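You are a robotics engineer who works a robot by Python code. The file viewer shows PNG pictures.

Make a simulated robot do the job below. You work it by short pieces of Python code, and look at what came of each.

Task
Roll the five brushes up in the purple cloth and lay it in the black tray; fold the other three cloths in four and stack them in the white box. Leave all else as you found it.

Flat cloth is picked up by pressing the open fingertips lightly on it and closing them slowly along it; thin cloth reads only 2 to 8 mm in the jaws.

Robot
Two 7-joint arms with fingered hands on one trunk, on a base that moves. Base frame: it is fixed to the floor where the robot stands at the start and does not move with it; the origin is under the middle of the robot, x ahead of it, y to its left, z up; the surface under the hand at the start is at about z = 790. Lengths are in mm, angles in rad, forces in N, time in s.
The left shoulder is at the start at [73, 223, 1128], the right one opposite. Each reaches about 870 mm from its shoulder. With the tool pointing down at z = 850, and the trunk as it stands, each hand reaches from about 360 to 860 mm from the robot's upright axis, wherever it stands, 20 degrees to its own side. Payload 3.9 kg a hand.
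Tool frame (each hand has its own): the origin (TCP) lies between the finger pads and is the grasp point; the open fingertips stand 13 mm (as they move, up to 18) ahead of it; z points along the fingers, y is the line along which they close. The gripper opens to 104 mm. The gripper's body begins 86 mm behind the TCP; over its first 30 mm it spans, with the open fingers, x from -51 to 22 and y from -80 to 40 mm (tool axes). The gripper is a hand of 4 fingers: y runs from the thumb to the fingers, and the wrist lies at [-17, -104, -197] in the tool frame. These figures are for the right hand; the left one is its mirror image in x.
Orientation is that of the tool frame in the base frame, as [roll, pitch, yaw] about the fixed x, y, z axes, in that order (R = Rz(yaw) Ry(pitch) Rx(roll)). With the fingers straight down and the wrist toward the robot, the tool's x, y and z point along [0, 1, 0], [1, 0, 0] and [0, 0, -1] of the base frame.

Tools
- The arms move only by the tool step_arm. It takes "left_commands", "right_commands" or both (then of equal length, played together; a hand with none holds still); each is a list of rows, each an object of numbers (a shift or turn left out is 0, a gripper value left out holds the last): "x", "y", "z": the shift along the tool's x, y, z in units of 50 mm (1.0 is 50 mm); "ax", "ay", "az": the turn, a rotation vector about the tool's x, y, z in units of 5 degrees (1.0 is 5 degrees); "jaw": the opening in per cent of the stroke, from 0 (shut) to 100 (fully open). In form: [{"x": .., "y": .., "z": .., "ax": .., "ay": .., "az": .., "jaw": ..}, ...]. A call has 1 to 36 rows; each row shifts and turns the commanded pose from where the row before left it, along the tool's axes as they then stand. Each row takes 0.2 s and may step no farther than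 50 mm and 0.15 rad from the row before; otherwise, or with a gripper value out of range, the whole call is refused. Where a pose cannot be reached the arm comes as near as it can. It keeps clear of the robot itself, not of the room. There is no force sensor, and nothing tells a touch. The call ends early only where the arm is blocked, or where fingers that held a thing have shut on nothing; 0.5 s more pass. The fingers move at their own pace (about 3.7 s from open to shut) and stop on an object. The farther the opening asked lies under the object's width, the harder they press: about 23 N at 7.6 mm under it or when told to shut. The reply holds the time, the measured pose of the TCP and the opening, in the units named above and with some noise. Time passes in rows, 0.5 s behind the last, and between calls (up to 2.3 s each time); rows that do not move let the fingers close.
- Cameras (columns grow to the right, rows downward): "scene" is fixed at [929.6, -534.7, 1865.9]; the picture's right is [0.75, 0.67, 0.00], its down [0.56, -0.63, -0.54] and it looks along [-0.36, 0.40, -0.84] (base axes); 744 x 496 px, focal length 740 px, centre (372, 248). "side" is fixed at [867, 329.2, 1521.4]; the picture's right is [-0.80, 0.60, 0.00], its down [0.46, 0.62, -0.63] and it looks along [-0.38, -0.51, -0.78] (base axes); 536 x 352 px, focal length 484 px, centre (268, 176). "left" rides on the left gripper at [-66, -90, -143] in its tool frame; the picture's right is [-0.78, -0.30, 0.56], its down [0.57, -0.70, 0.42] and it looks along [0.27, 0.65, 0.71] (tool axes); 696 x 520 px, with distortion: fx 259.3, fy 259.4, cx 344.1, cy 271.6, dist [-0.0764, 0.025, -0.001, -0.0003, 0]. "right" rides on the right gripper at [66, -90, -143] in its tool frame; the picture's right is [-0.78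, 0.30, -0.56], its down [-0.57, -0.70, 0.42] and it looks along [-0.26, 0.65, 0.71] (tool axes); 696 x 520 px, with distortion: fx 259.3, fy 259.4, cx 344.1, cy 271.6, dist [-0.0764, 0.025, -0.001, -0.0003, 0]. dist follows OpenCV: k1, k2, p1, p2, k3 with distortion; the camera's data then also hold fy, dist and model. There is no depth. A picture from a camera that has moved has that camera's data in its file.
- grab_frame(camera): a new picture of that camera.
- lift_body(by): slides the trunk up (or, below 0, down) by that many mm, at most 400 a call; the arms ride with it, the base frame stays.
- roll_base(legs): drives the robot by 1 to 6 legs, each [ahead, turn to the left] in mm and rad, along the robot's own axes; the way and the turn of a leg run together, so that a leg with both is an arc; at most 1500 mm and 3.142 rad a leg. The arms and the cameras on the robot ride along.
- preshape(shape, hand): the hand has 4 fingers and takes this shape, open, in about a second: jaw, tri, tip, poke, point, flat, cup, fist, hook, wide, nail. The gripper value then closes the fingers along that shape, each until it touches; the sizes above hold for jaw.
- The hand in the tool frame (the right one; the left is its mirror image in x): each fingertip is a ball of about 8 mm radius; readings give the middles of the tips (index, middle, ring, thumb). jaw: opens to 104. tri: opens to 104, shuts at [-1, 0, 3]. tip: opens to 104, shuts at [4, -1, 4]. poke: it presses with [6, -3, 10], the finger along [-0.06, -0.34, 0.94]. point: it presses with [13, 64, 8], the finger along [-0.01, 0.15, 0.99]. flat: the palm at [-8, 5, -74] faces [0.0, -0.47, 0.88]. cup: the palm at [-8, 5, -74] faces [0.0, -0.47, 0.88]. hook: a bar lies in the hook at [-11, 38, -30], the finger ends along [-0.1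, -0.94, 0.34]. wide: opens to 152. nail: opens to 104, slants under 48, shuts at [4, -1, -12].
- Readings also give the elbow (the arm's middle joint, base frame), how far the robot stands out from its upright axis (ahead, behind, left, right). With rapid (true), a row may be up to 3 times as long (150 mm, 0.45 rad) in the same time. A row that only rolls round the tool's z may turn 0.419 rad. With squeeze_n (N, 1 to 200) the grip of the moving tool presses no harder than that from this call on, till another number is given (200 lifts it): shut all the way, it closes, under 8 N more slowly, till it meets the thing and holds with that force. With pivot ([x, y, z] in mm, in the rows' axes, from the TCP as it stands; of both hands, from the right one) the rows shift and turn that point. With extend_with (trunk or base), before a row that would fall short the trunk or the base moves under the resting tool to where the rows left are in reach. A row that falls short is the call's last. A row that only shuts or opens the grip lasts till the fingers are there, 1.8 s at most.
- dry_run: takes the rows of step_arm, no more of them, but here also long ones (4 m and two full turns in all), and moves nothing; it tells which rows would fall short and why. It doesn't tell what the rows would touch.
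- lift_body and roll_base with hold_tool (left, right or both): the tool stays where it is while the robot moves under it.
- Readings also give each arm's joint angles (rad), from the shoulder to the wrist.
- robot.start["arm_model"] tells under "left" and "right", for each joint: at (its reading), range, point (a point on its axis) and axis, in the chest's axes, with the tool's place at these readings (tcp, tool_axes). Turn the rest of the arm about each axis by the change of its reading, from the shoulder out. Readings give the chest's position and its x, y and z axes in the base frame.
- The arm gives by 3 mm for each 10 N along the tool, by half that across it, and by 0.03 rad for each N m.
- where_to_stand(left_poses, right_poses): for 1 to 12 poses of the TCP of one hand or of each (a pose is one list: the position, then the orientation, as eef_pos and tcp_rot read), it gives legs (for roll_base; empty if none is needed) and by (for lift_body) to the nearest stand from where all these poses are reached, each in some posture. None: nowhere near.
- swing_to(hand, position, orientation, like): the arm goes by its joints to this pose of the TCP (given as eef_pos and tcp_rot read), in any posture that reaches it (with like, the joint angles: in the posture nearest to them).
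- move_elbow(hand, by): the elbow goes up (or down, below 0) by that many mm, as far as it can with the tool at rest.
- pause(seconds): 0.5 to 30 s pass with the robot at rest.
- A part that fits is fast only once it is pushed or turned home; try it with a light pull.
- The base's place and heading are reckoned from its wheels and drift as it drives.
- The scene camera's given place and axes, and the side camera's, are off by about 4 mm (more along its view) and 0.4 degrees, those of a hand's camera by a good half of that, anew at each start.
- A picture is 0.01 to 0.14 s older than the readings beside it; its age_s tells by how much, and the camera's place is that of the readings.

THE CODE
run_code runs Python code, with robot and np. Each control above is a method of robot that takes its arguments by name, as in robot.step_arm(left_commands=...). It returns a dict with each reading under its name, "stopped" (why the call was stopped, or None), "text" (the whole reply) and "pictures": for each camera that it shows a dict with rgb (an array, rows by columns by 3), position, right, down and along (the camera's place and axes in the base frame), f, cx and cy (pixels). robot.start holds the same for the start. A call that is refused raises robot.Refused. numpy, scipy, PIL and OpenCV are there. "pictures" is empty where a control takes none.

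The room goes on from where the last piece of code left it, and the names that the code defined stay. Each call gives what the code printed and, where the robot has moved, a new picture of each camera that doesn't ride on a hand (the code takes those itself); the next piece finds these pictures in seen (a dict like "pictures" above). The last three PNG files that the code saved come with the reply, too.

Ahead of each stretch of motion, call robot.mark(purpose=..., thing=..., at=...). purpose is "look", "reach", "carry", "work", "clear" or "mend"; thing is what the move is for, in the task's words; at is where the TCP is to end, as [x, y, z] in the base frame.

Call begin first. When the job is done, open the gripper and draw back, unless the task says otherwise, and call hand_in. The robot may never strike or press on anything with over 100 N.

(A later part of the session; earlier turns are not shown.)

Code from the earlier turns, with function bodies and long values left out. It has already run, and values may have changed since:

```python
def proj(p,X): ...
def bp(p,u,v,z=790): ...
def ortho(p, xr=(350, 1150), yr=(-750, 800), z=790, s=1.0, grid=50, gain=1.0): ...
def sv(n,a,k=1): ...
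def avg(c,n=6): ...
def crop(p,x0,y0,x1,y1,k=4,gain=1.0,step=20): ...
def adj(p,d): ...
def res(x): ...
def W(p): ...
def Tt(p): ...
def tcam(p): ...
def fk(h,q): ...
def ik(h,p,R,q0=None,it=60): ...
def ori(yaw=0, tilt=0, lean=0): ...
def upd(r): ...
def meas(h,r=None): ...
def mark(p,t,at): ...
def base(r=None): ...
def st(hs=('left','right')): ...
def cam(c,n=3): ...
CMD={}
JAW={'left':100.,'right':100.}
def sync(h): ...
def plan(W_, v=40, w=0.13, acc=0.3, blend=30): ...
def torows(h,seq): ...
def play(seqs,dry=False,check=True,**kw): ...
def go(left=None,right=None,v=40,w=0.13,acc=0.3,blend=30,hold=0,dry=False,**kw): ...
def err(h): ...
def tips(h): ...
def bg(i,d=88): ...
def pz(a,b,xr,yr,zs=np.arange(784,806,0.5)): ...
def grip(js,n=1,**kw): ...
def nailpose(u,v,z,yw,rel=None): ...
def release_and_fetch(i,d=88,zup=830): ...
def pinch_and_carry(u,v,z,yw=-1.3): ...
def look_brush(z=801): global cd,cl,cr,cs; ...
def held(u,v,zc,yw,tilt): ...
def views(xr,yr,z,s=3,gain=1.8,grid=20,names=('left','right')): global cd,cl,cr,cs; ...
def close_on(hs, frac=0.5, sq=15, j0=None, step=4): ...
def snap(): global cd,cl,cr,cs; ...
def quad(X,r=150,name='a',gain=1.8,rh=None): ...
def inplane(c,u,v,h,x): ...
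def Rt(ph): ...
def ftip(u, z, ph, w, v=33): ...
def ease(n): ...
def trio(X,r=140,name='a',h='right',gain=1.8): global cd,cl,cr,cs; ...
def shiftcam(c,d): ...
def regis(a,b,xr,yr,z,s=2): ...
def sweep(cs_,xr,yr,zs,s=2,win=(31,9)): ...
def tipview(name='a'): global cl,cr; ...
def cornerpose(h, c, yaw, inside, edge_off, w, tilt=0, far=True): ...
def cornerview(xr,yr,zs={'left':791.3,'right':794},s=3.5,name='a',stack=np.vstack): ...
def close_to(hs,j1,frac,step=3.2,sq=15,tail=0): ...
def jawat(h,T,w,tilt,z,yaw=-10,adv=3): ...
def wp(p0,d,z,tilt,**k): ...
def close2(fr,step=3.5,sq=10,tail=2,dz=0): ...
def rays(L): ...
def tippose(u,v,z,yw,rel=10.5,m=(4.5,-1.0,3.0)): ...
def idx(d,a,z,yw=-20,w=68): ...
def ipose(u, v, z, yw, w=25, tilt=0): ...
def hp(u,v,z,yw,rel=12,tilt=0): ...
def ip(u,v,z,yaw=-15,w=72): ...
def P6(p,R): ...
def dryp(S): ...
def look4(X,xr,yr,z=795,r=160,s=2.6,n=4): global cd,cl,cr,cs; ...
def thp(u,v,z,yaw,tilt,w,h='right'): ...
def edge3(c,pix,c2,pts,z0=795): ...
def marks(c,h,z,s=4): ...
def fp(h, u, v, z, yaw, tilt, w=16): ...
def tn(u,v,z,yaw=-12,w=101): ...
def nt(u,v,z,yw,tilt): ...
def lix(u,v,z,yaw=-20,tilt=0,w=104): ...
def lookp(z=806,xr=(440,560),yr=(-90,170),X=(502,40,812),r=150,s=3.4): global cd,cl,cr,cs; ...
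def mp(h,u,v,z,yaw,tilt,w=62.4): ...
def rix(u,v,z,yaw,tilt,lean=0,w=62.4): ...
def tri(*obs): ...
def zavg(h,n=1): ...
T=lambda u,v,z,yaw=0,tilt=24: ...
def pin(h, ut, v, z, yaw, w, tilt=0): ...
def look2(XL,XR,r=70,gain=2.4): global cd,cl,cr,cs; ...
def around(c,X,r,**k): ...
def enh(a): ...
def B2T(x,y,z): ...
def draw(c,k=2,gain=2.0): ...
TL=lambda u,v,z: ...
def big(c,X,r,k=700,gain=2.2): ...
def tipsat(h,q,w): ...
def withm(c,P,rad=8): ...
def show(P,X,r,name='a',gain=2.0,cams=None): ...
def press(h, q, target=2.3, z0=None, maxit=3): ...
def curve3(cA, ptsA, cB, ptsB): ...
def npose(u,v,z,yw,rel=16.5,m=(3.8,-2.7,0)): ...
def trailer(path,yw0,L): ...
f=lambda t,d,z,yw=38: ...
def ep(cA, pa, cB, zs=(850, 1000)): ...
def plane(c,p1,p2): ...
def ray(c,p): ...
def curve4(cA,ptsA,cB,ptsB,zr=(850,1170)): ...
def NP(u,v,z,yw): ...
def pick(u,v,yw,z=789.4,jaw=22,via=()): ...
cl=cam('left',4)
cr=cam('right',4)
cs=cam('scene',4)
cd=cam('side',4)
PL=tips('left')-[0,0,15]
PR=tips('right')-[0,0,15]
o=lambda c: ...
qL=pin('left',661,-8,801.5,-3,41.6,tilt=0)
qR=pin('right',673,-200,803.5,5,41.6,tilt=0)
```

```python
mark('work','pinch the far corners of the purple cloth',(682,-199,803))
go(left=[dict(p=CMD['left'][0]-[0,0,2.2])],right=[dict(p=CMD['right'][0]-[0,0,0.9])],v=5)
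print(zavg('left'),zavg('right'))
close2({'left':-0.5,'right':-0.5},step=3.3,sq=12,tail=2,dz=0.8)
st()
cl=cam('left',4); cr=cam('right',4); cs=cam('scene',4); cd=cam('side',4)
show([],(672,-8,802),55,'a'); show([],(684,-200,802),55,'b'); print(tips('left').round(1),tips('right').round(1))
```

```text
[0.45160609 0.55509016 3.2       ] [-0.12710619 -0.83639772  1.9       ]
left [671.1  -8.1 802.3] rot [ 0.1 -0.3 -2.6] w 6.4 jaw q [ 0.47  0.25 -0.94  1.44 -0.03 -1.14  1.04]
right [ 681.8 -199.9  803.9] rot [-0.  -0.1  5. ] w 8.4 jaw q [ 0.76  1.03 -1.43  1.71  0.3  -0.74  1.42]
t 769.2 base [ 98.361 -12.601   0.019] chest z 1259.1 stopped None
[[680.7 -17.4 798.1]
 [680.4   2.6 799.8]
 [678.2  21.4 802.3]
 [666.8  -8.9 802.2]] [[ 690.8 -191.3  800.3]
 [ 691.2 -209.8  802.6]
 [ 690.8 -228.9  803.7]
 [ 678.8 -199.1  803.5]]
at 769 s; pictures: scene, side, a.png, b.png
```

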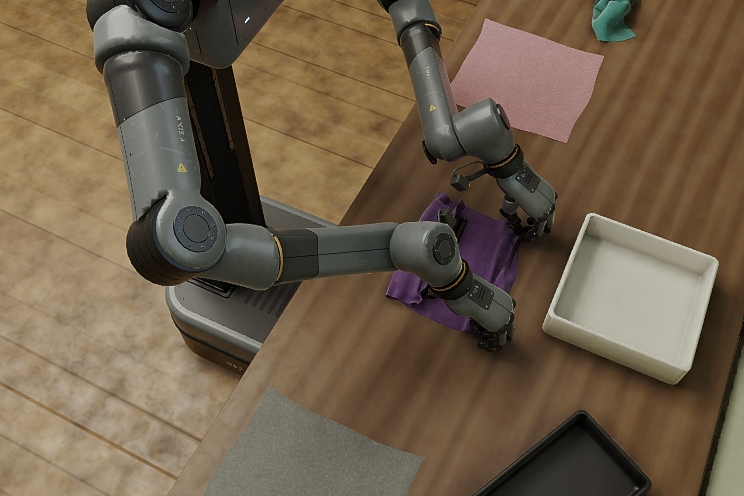

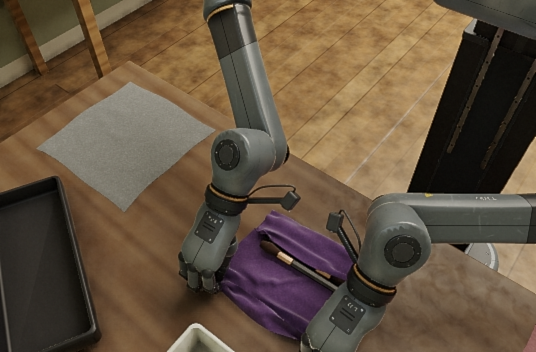

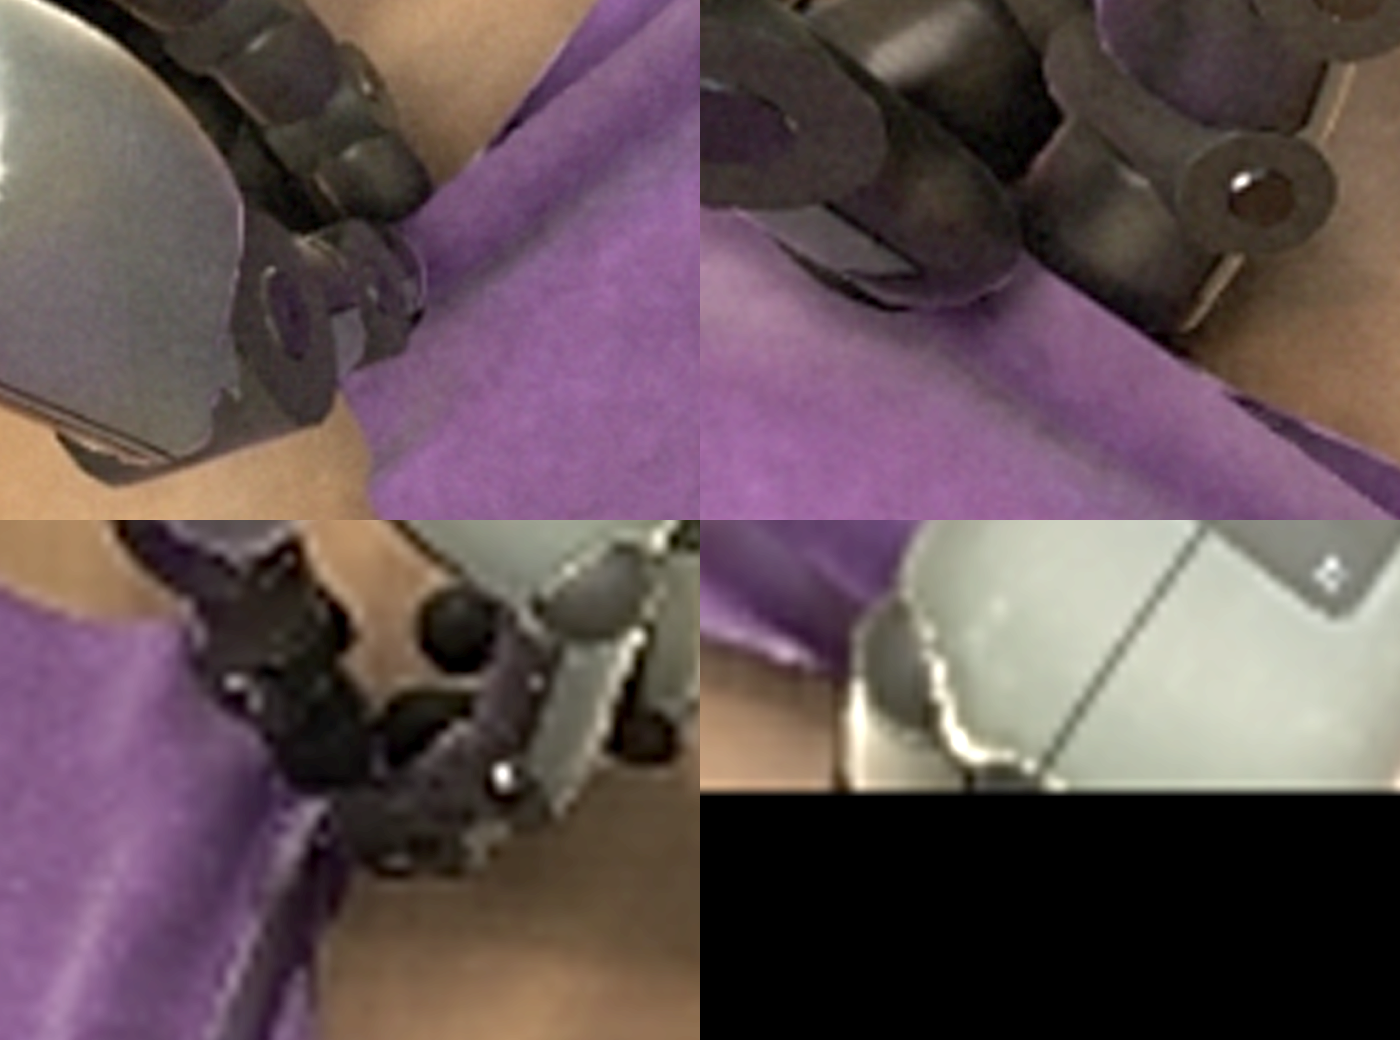

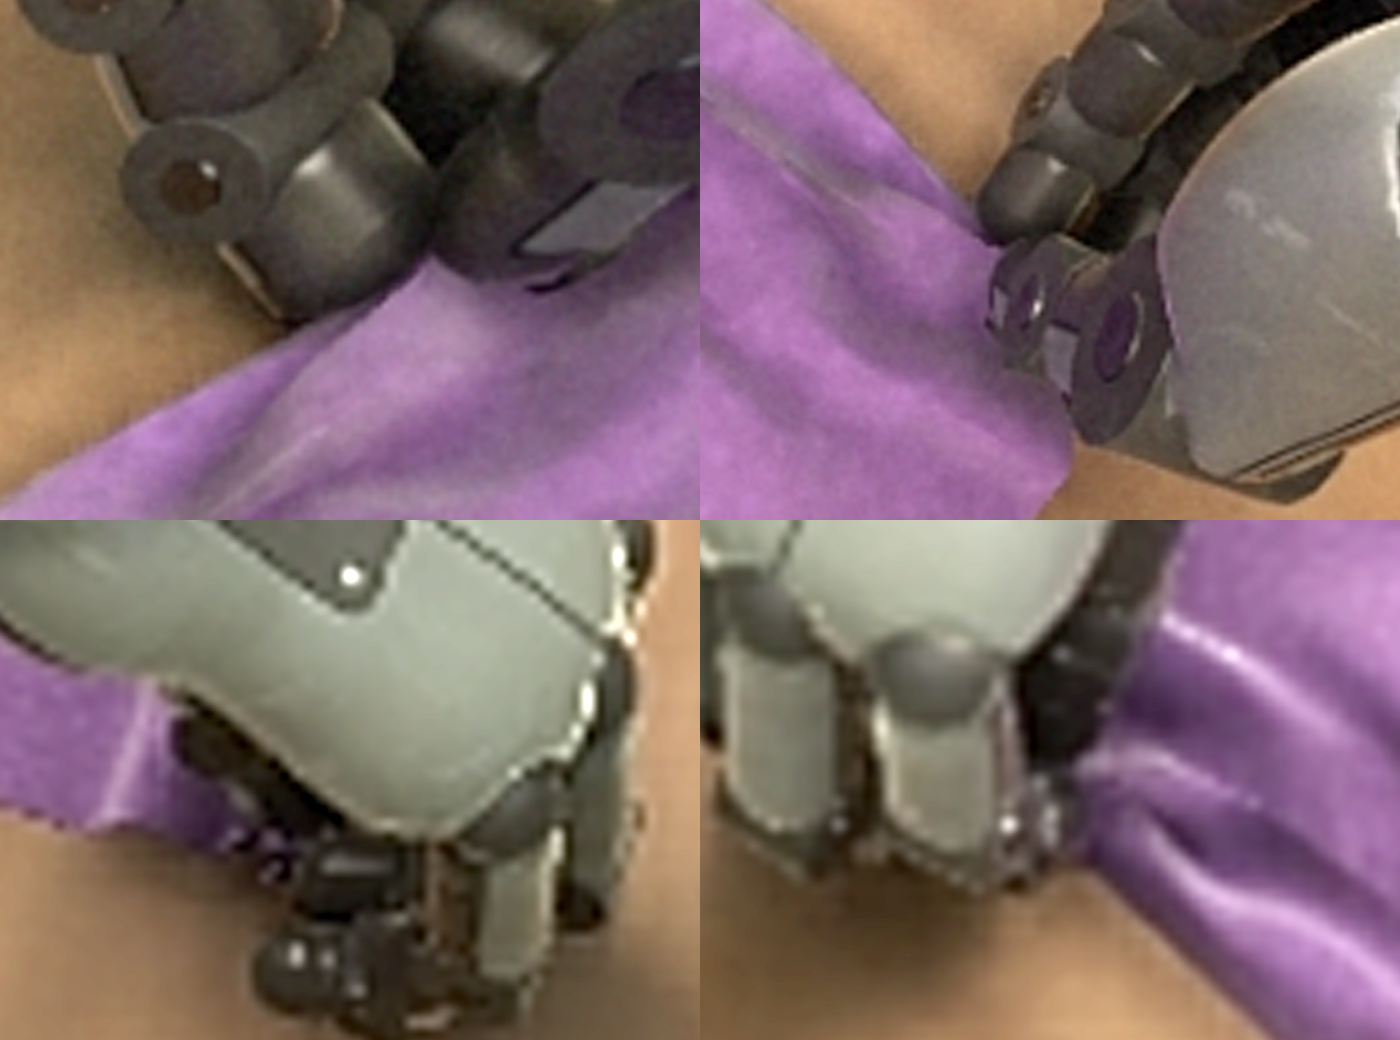

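```python
mark('work','roll the purple cloth over the brushes',(518,-205,872))
Lp=[(668,-7,825),(652,-7,858),(618,-6,890),(572,-6,905),(532,-6,897),(502,-6,874)]
Rp=[(680,-200,826),(664,-201,859),(631,-202,890),(587,-203,904),(548,-204,896),(518,-205,873)]
go(left=[dict(p=p) for p in Lp],right=[dict(p=p) for p in Rp],v=20,blend=20)
st()
lookp(z=812,xr=(450,640),yr=(-250,30),X=(540,-105,835),r=150,s=2.4)
```

```text
left [503.3  -6.4 875.7] rot [ 0.  -0.3 -2.6] w 6.4 jaw q [ 0.17  0.41 -1.08  2.11 -0.25 -1.51  1.11]
right [ 517.6 -205.6  872.5] rot [ 0. -0.  5.] w 6.8 jaw q [ 0.58  1.45 -1.46  2.37  0.03 -0.94  1.65]
t 772.5 base [ 98.361 -12.601   0.019] chest z 1258.4 stopped None
at 773 s; pictures: scene, side, b.png, c.png
```

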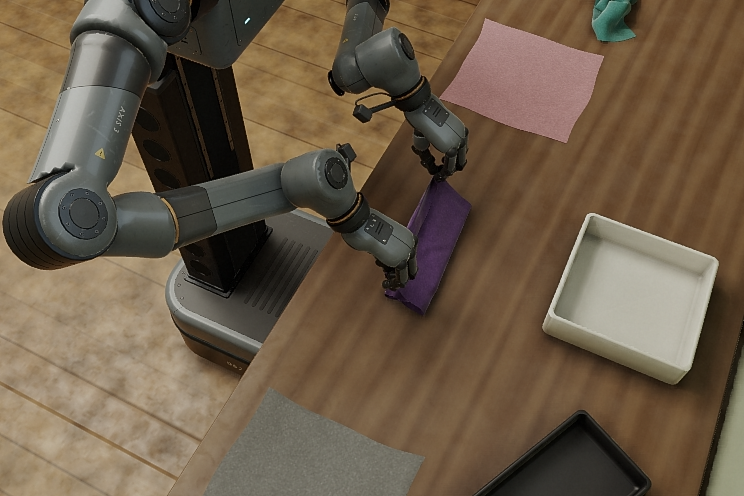

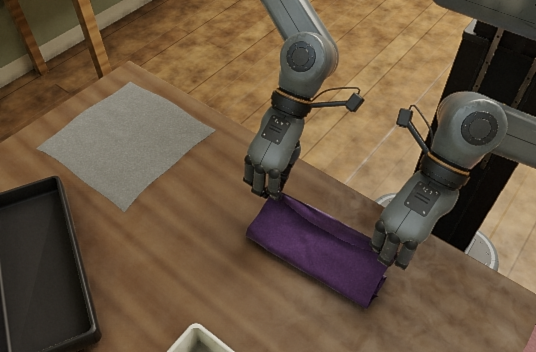

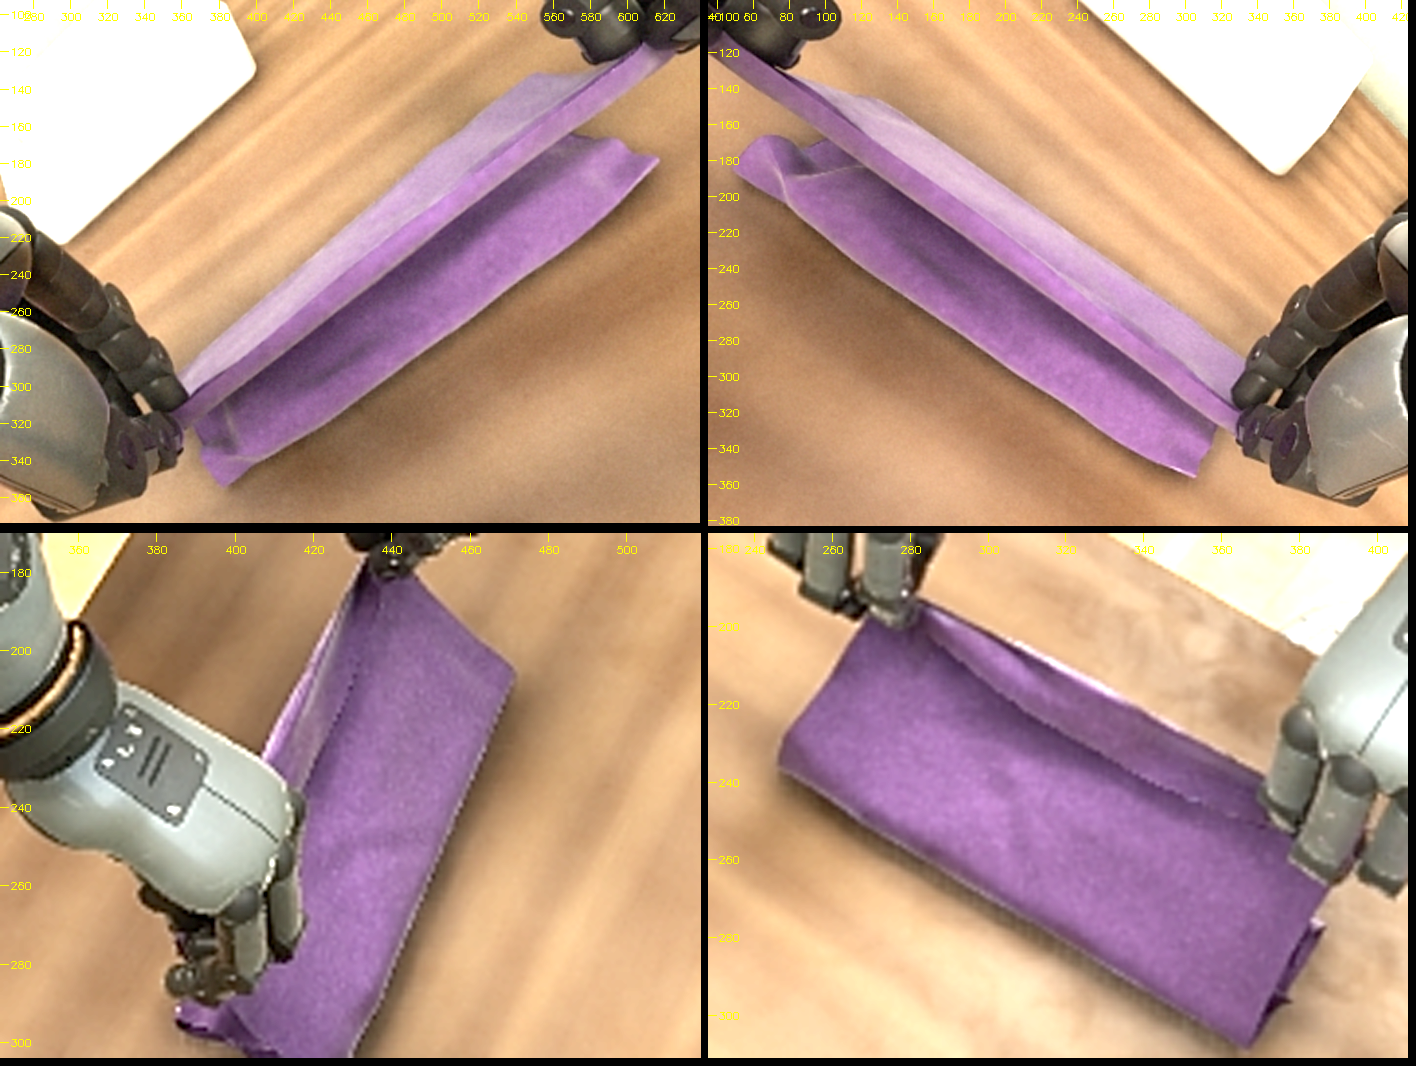

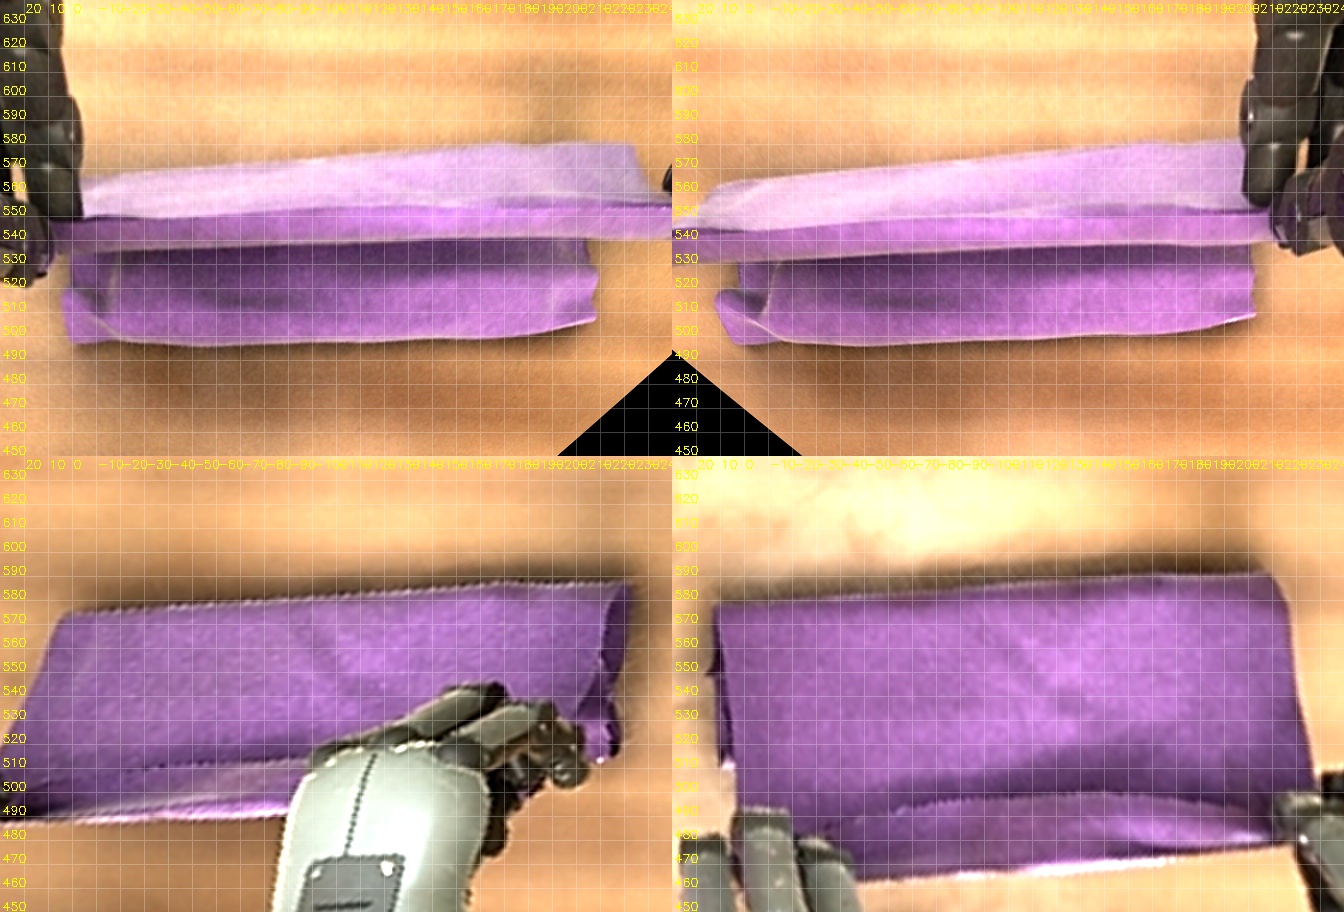

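```python
mark('work','roll the purple cloth over the brushes',(489,-205,816))
Lp=[(485,-6,853),(475,-6,832),(474,-6,815)]
Rp=[(501,-205,852),(491,-205,832),(489,-205,816)]
go(left=[dict(p=p) for p in Lp],right=[dict(p=p) for p in Rp],v=14,blend=15)
st()
lookp(z=812,xr=(440,620),yr=(-250,30),X=(520,-105,815),r=150,s=2.4)
```

```text
STOPPED stopped in row 7 (right hand): the held thing left the tool; the commanded pose is now the measured one
Traceback (most recent call last):
  File "code247", line 5, in <module>
    go(left=[dict(p=p) for p in Lp],right=[dict(p=p) for p in Rp],v=14,blend=15)
    ~~^^^^^^^^^^^^^^^^^^^^^^^^^^^^^^^^^^^^^^^^^^^^^^^^^^^^^^^^^^^^^^^^^^^^^^^^^^
  File "code11", line 67, in go
    return play(s,dry=dry,**kw)
  File "code11", line 61, in play
    raise RuntimeError('stopped')
RuntimeError: stopped
at 776 s; pictures: scene, side
```

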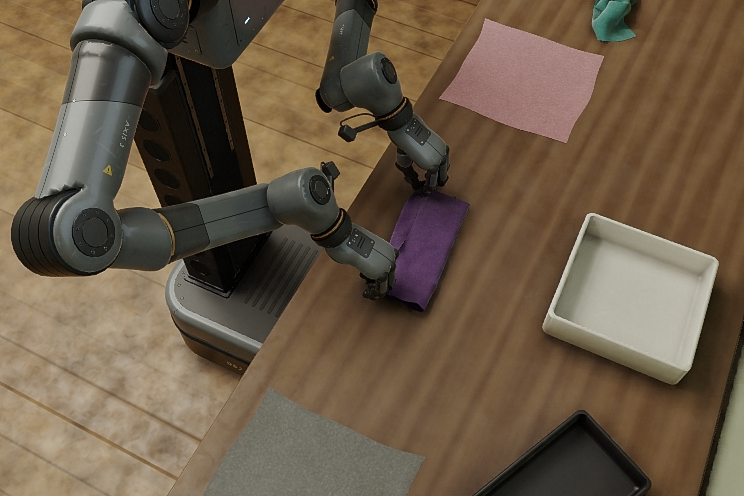

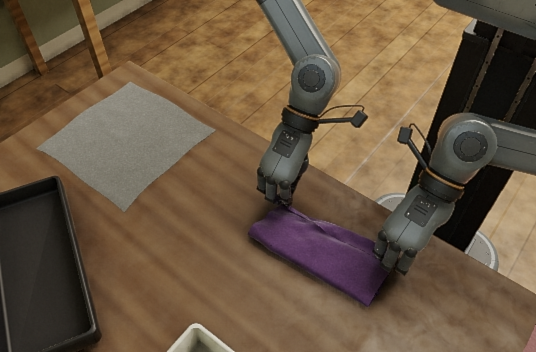

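```python
st(); print(CMD['left'][0],CMD['right'][0],JAW)
lookp(z=808,xr=(440,620),yr=(-250,30),X=(520,-105,815),r=150,s=2.4)
quad(np.array([500,-200,805.]),r=60,name='a',gain=2.4)
```

```text
left [475.8  -7.  816.4] rot [ 0.  -0.2 -2.6] w 6.4 jaw q [ 0.09  0.45 -1.16  2.01 -0.35 -1.37  1.21]
right [ 488.8 -206.2  815.8] rot [ 0.  -0.   4.9] w 0.0 jaw q [ 0.45  1.36 -1.5   2.26 -0.18 -0.92  1.74]
t 775.1 base [ 98.361 -12.601   0.019] chest z 1258.8 stopped stopped in row 7 (right hand): the held thing left the tool; the commanded pose is now the measured one
[475.53371542  -6.98289414 816.9098703 ] [ 488.72572561 -206.35170767  815.41894927] {'left': 0, 'right': 0}
at 779 s; pictures: b.png, c.png, a.png
```

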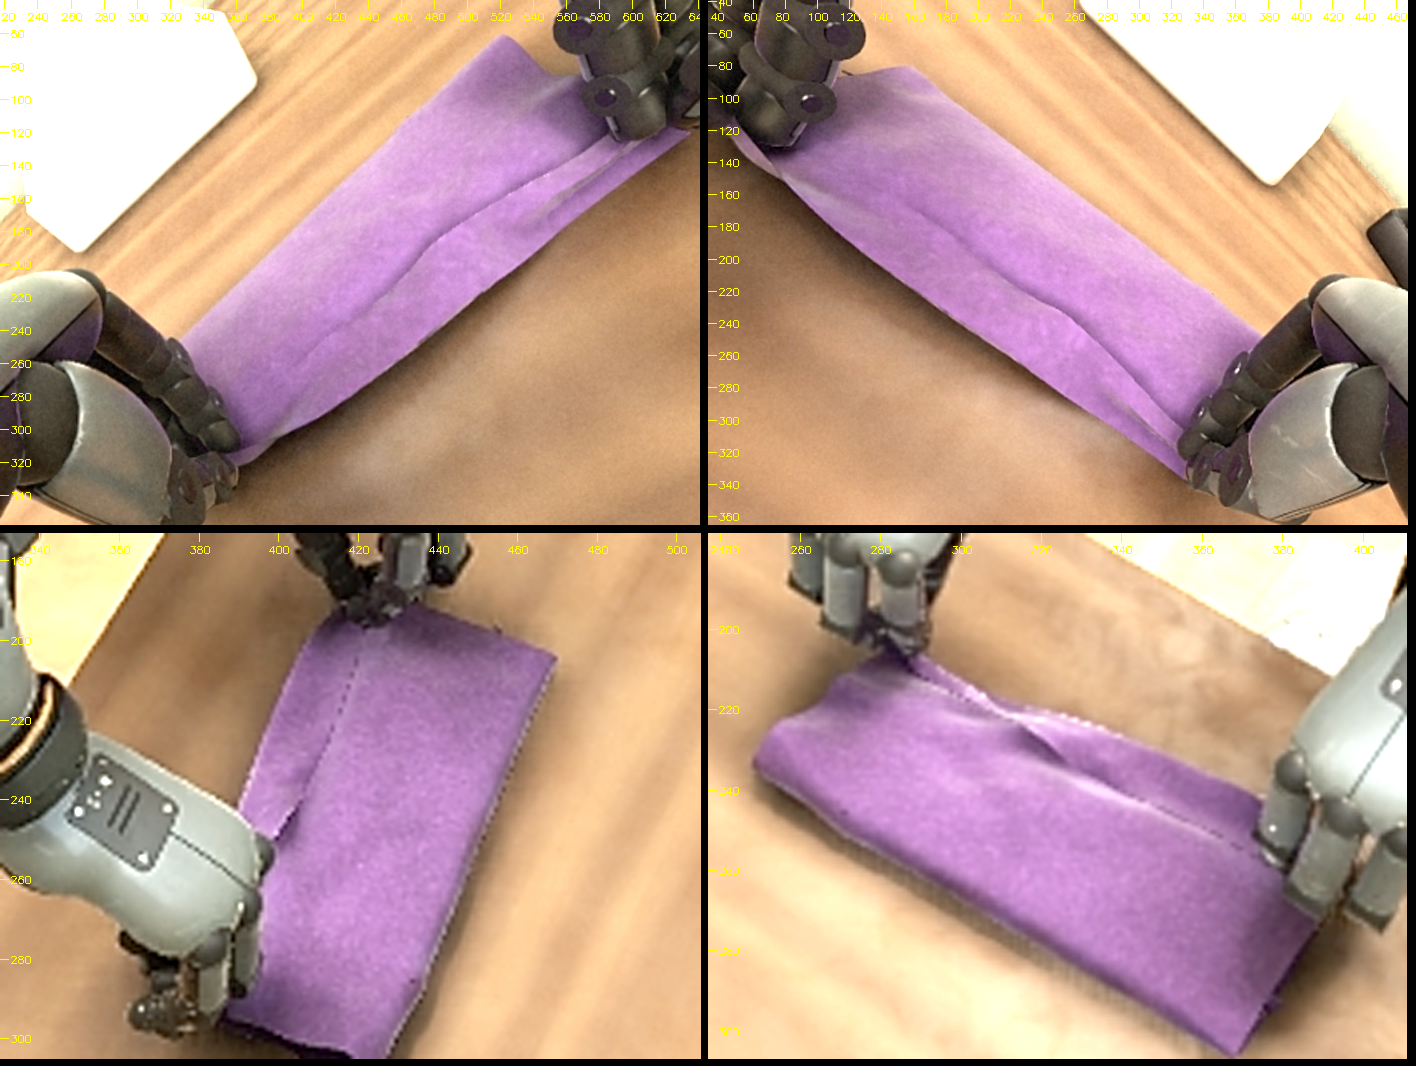

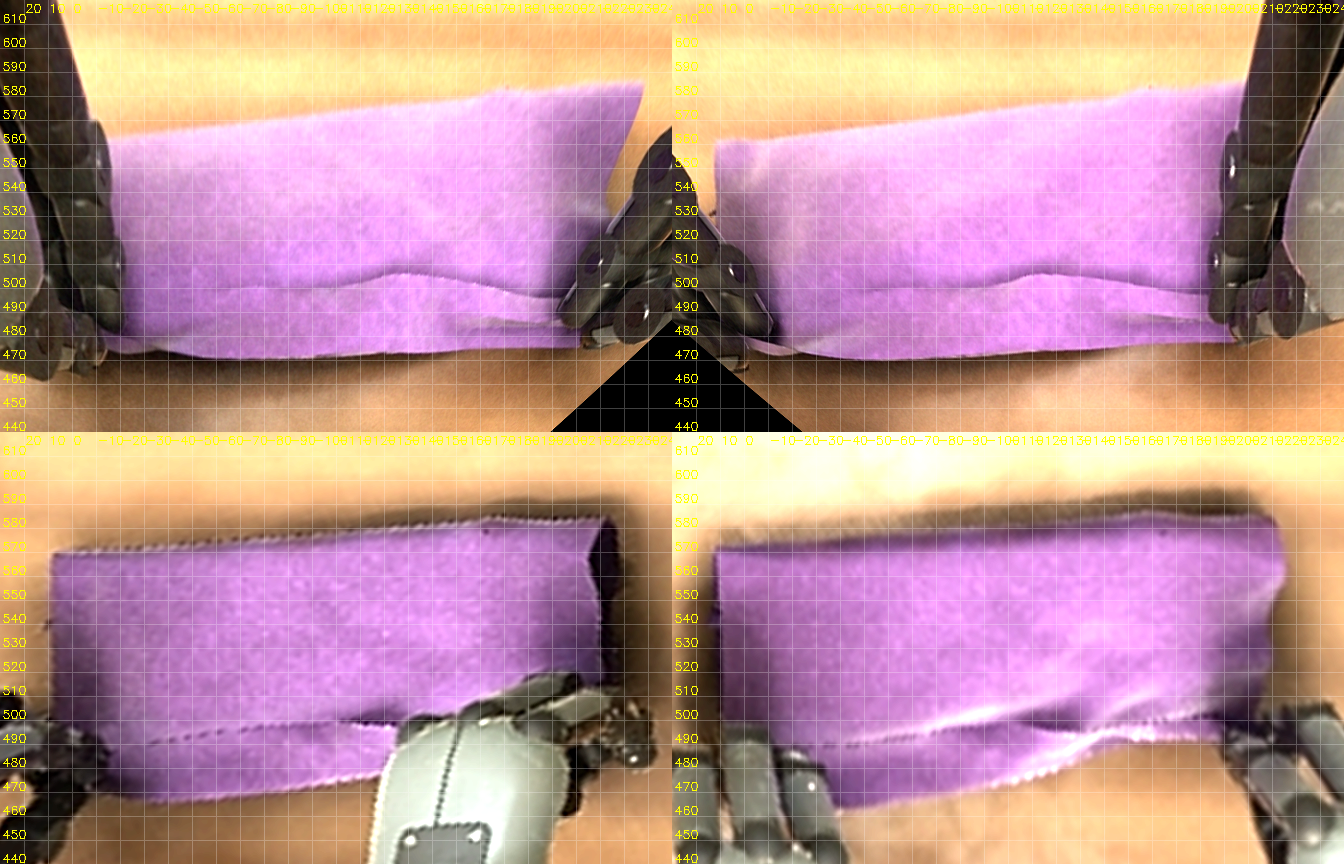

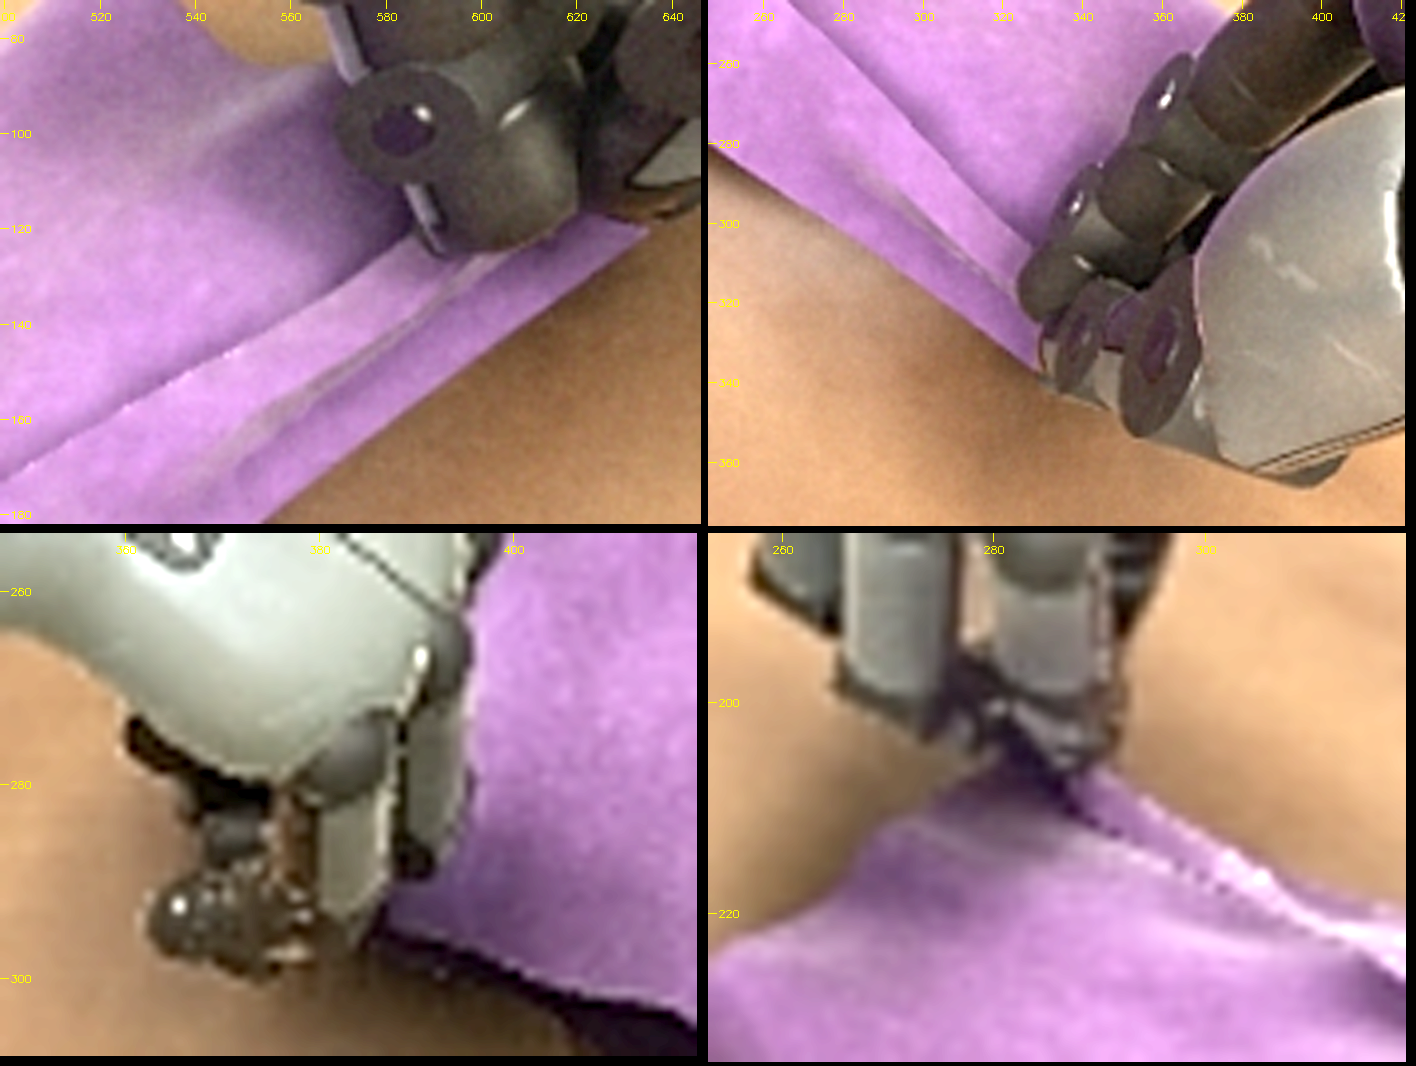

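```python
CMD['left']=(np.array([474,-6,815.]),ori(-3,0)); CMD['right']=(np.array([489,-205,816.]),ori(5,0))
mark('clear','let go of the edge of the purple cloth',(505,-204,834))
go(left=[dict(p=(474,-6,817),jaw=22,v=3),dict(p=(478,-6,830),jaw=40,v=8),dict(p=(494,-6,834))],right=[dict(p=(489,-205,818),jaw=22),dict(p=(492,-205,830),jaw=40),dict(p=(505,-204,834))],v=10,blend=6,hold=1)
st()
lookp(z=808,xr=(440,620),yr=(-250,30),X=(520,-105,815),r=150,s=2.4)
```

```text
left [496.2  -7.1 835.6] rot [ 0.  -0.2 -2.6] w 40.5 jaw q [ 0.13  0.43 -1.12  2.02 -0.29 -1.41  1.16]
right [ 504.8 -204.7  833.3] rot [ 0. -0.  5.] w 38.7 jaw q [ 0.5   1.37 -1.47  2.28 -0.09 -0.93  1.69]
t 780.4 base [ 98.361 -12.601   0.019] chest z 1258.8 stopped None
at 780 s; pictures: scene, side, b.png, c.png
```

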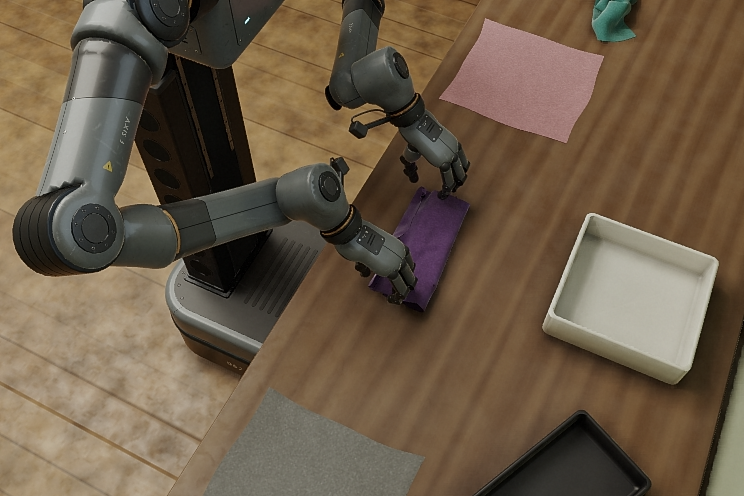

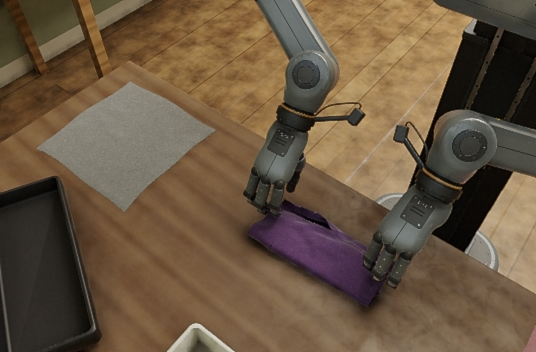

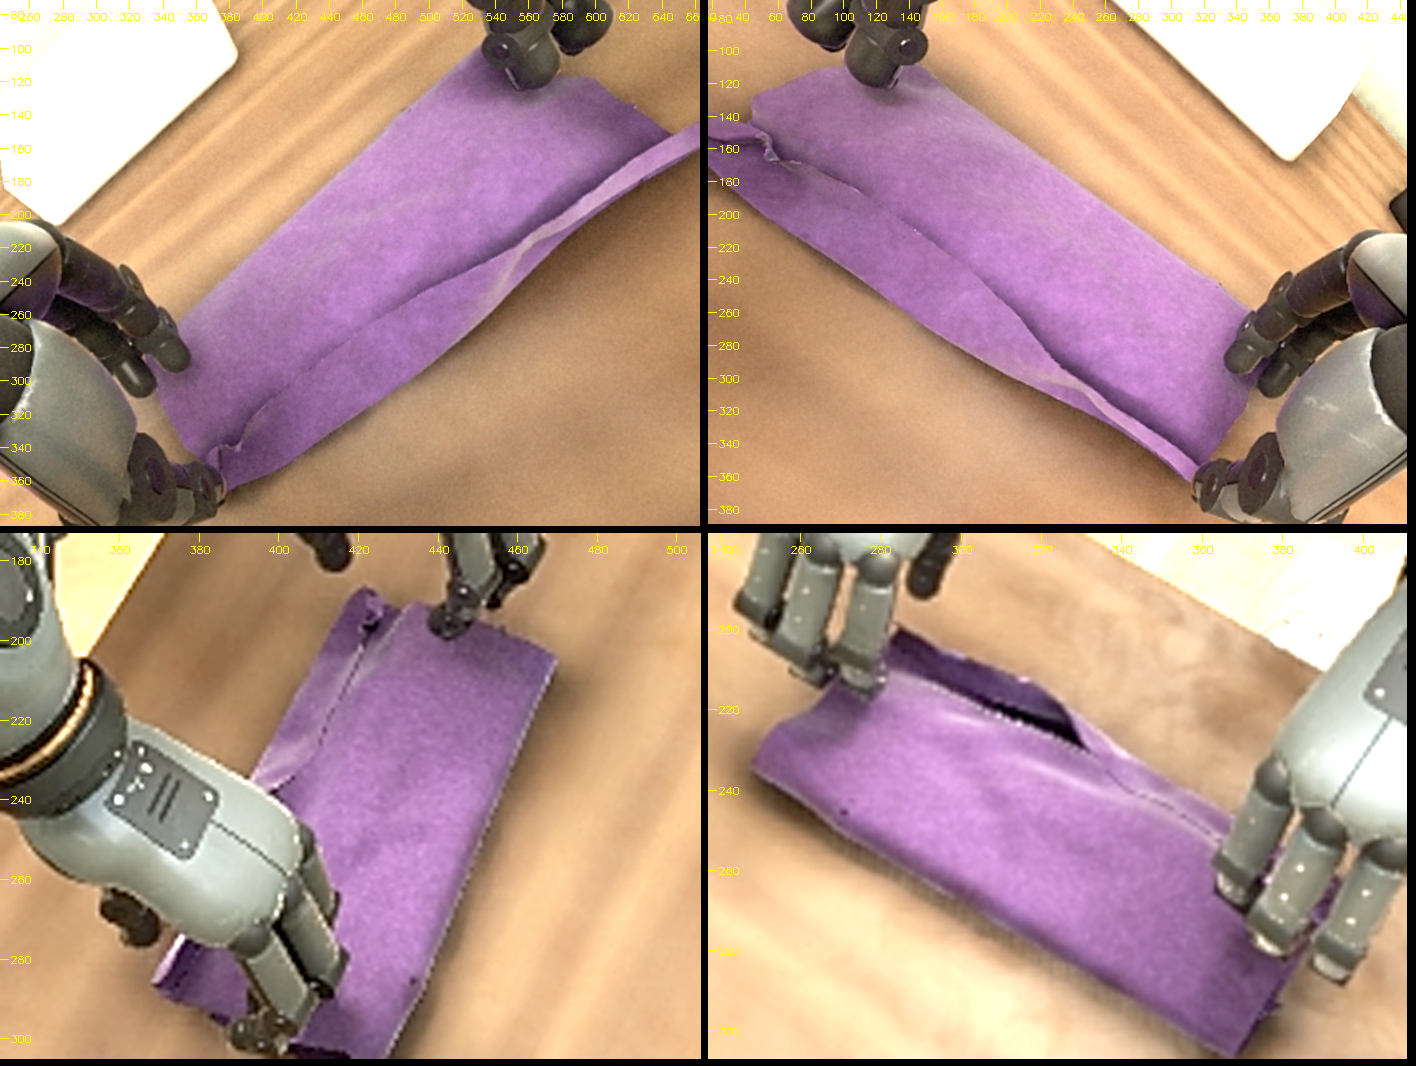

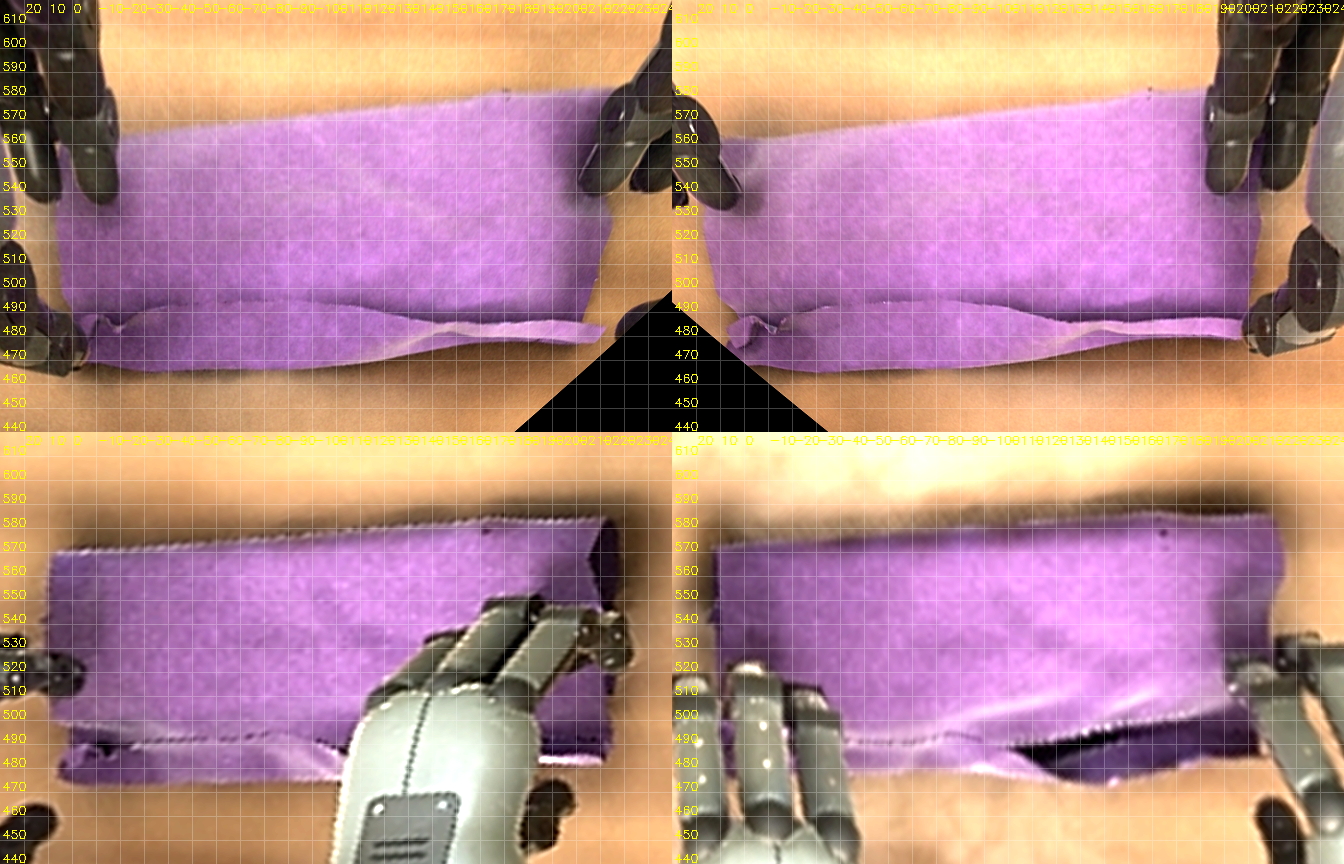

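```python
cl=cam('left',8); cr=cam('right',8); cs=cam('scene',8); cd=cam('side',8)
quad(np.array([540,-205,805.]),r=62,name='a',gain=3.0)
quad(np.array([530,-5,805.]),r=62,name='b',gain=3.0)
```

```text
at 780 s; pictures: a.png, b.png
```

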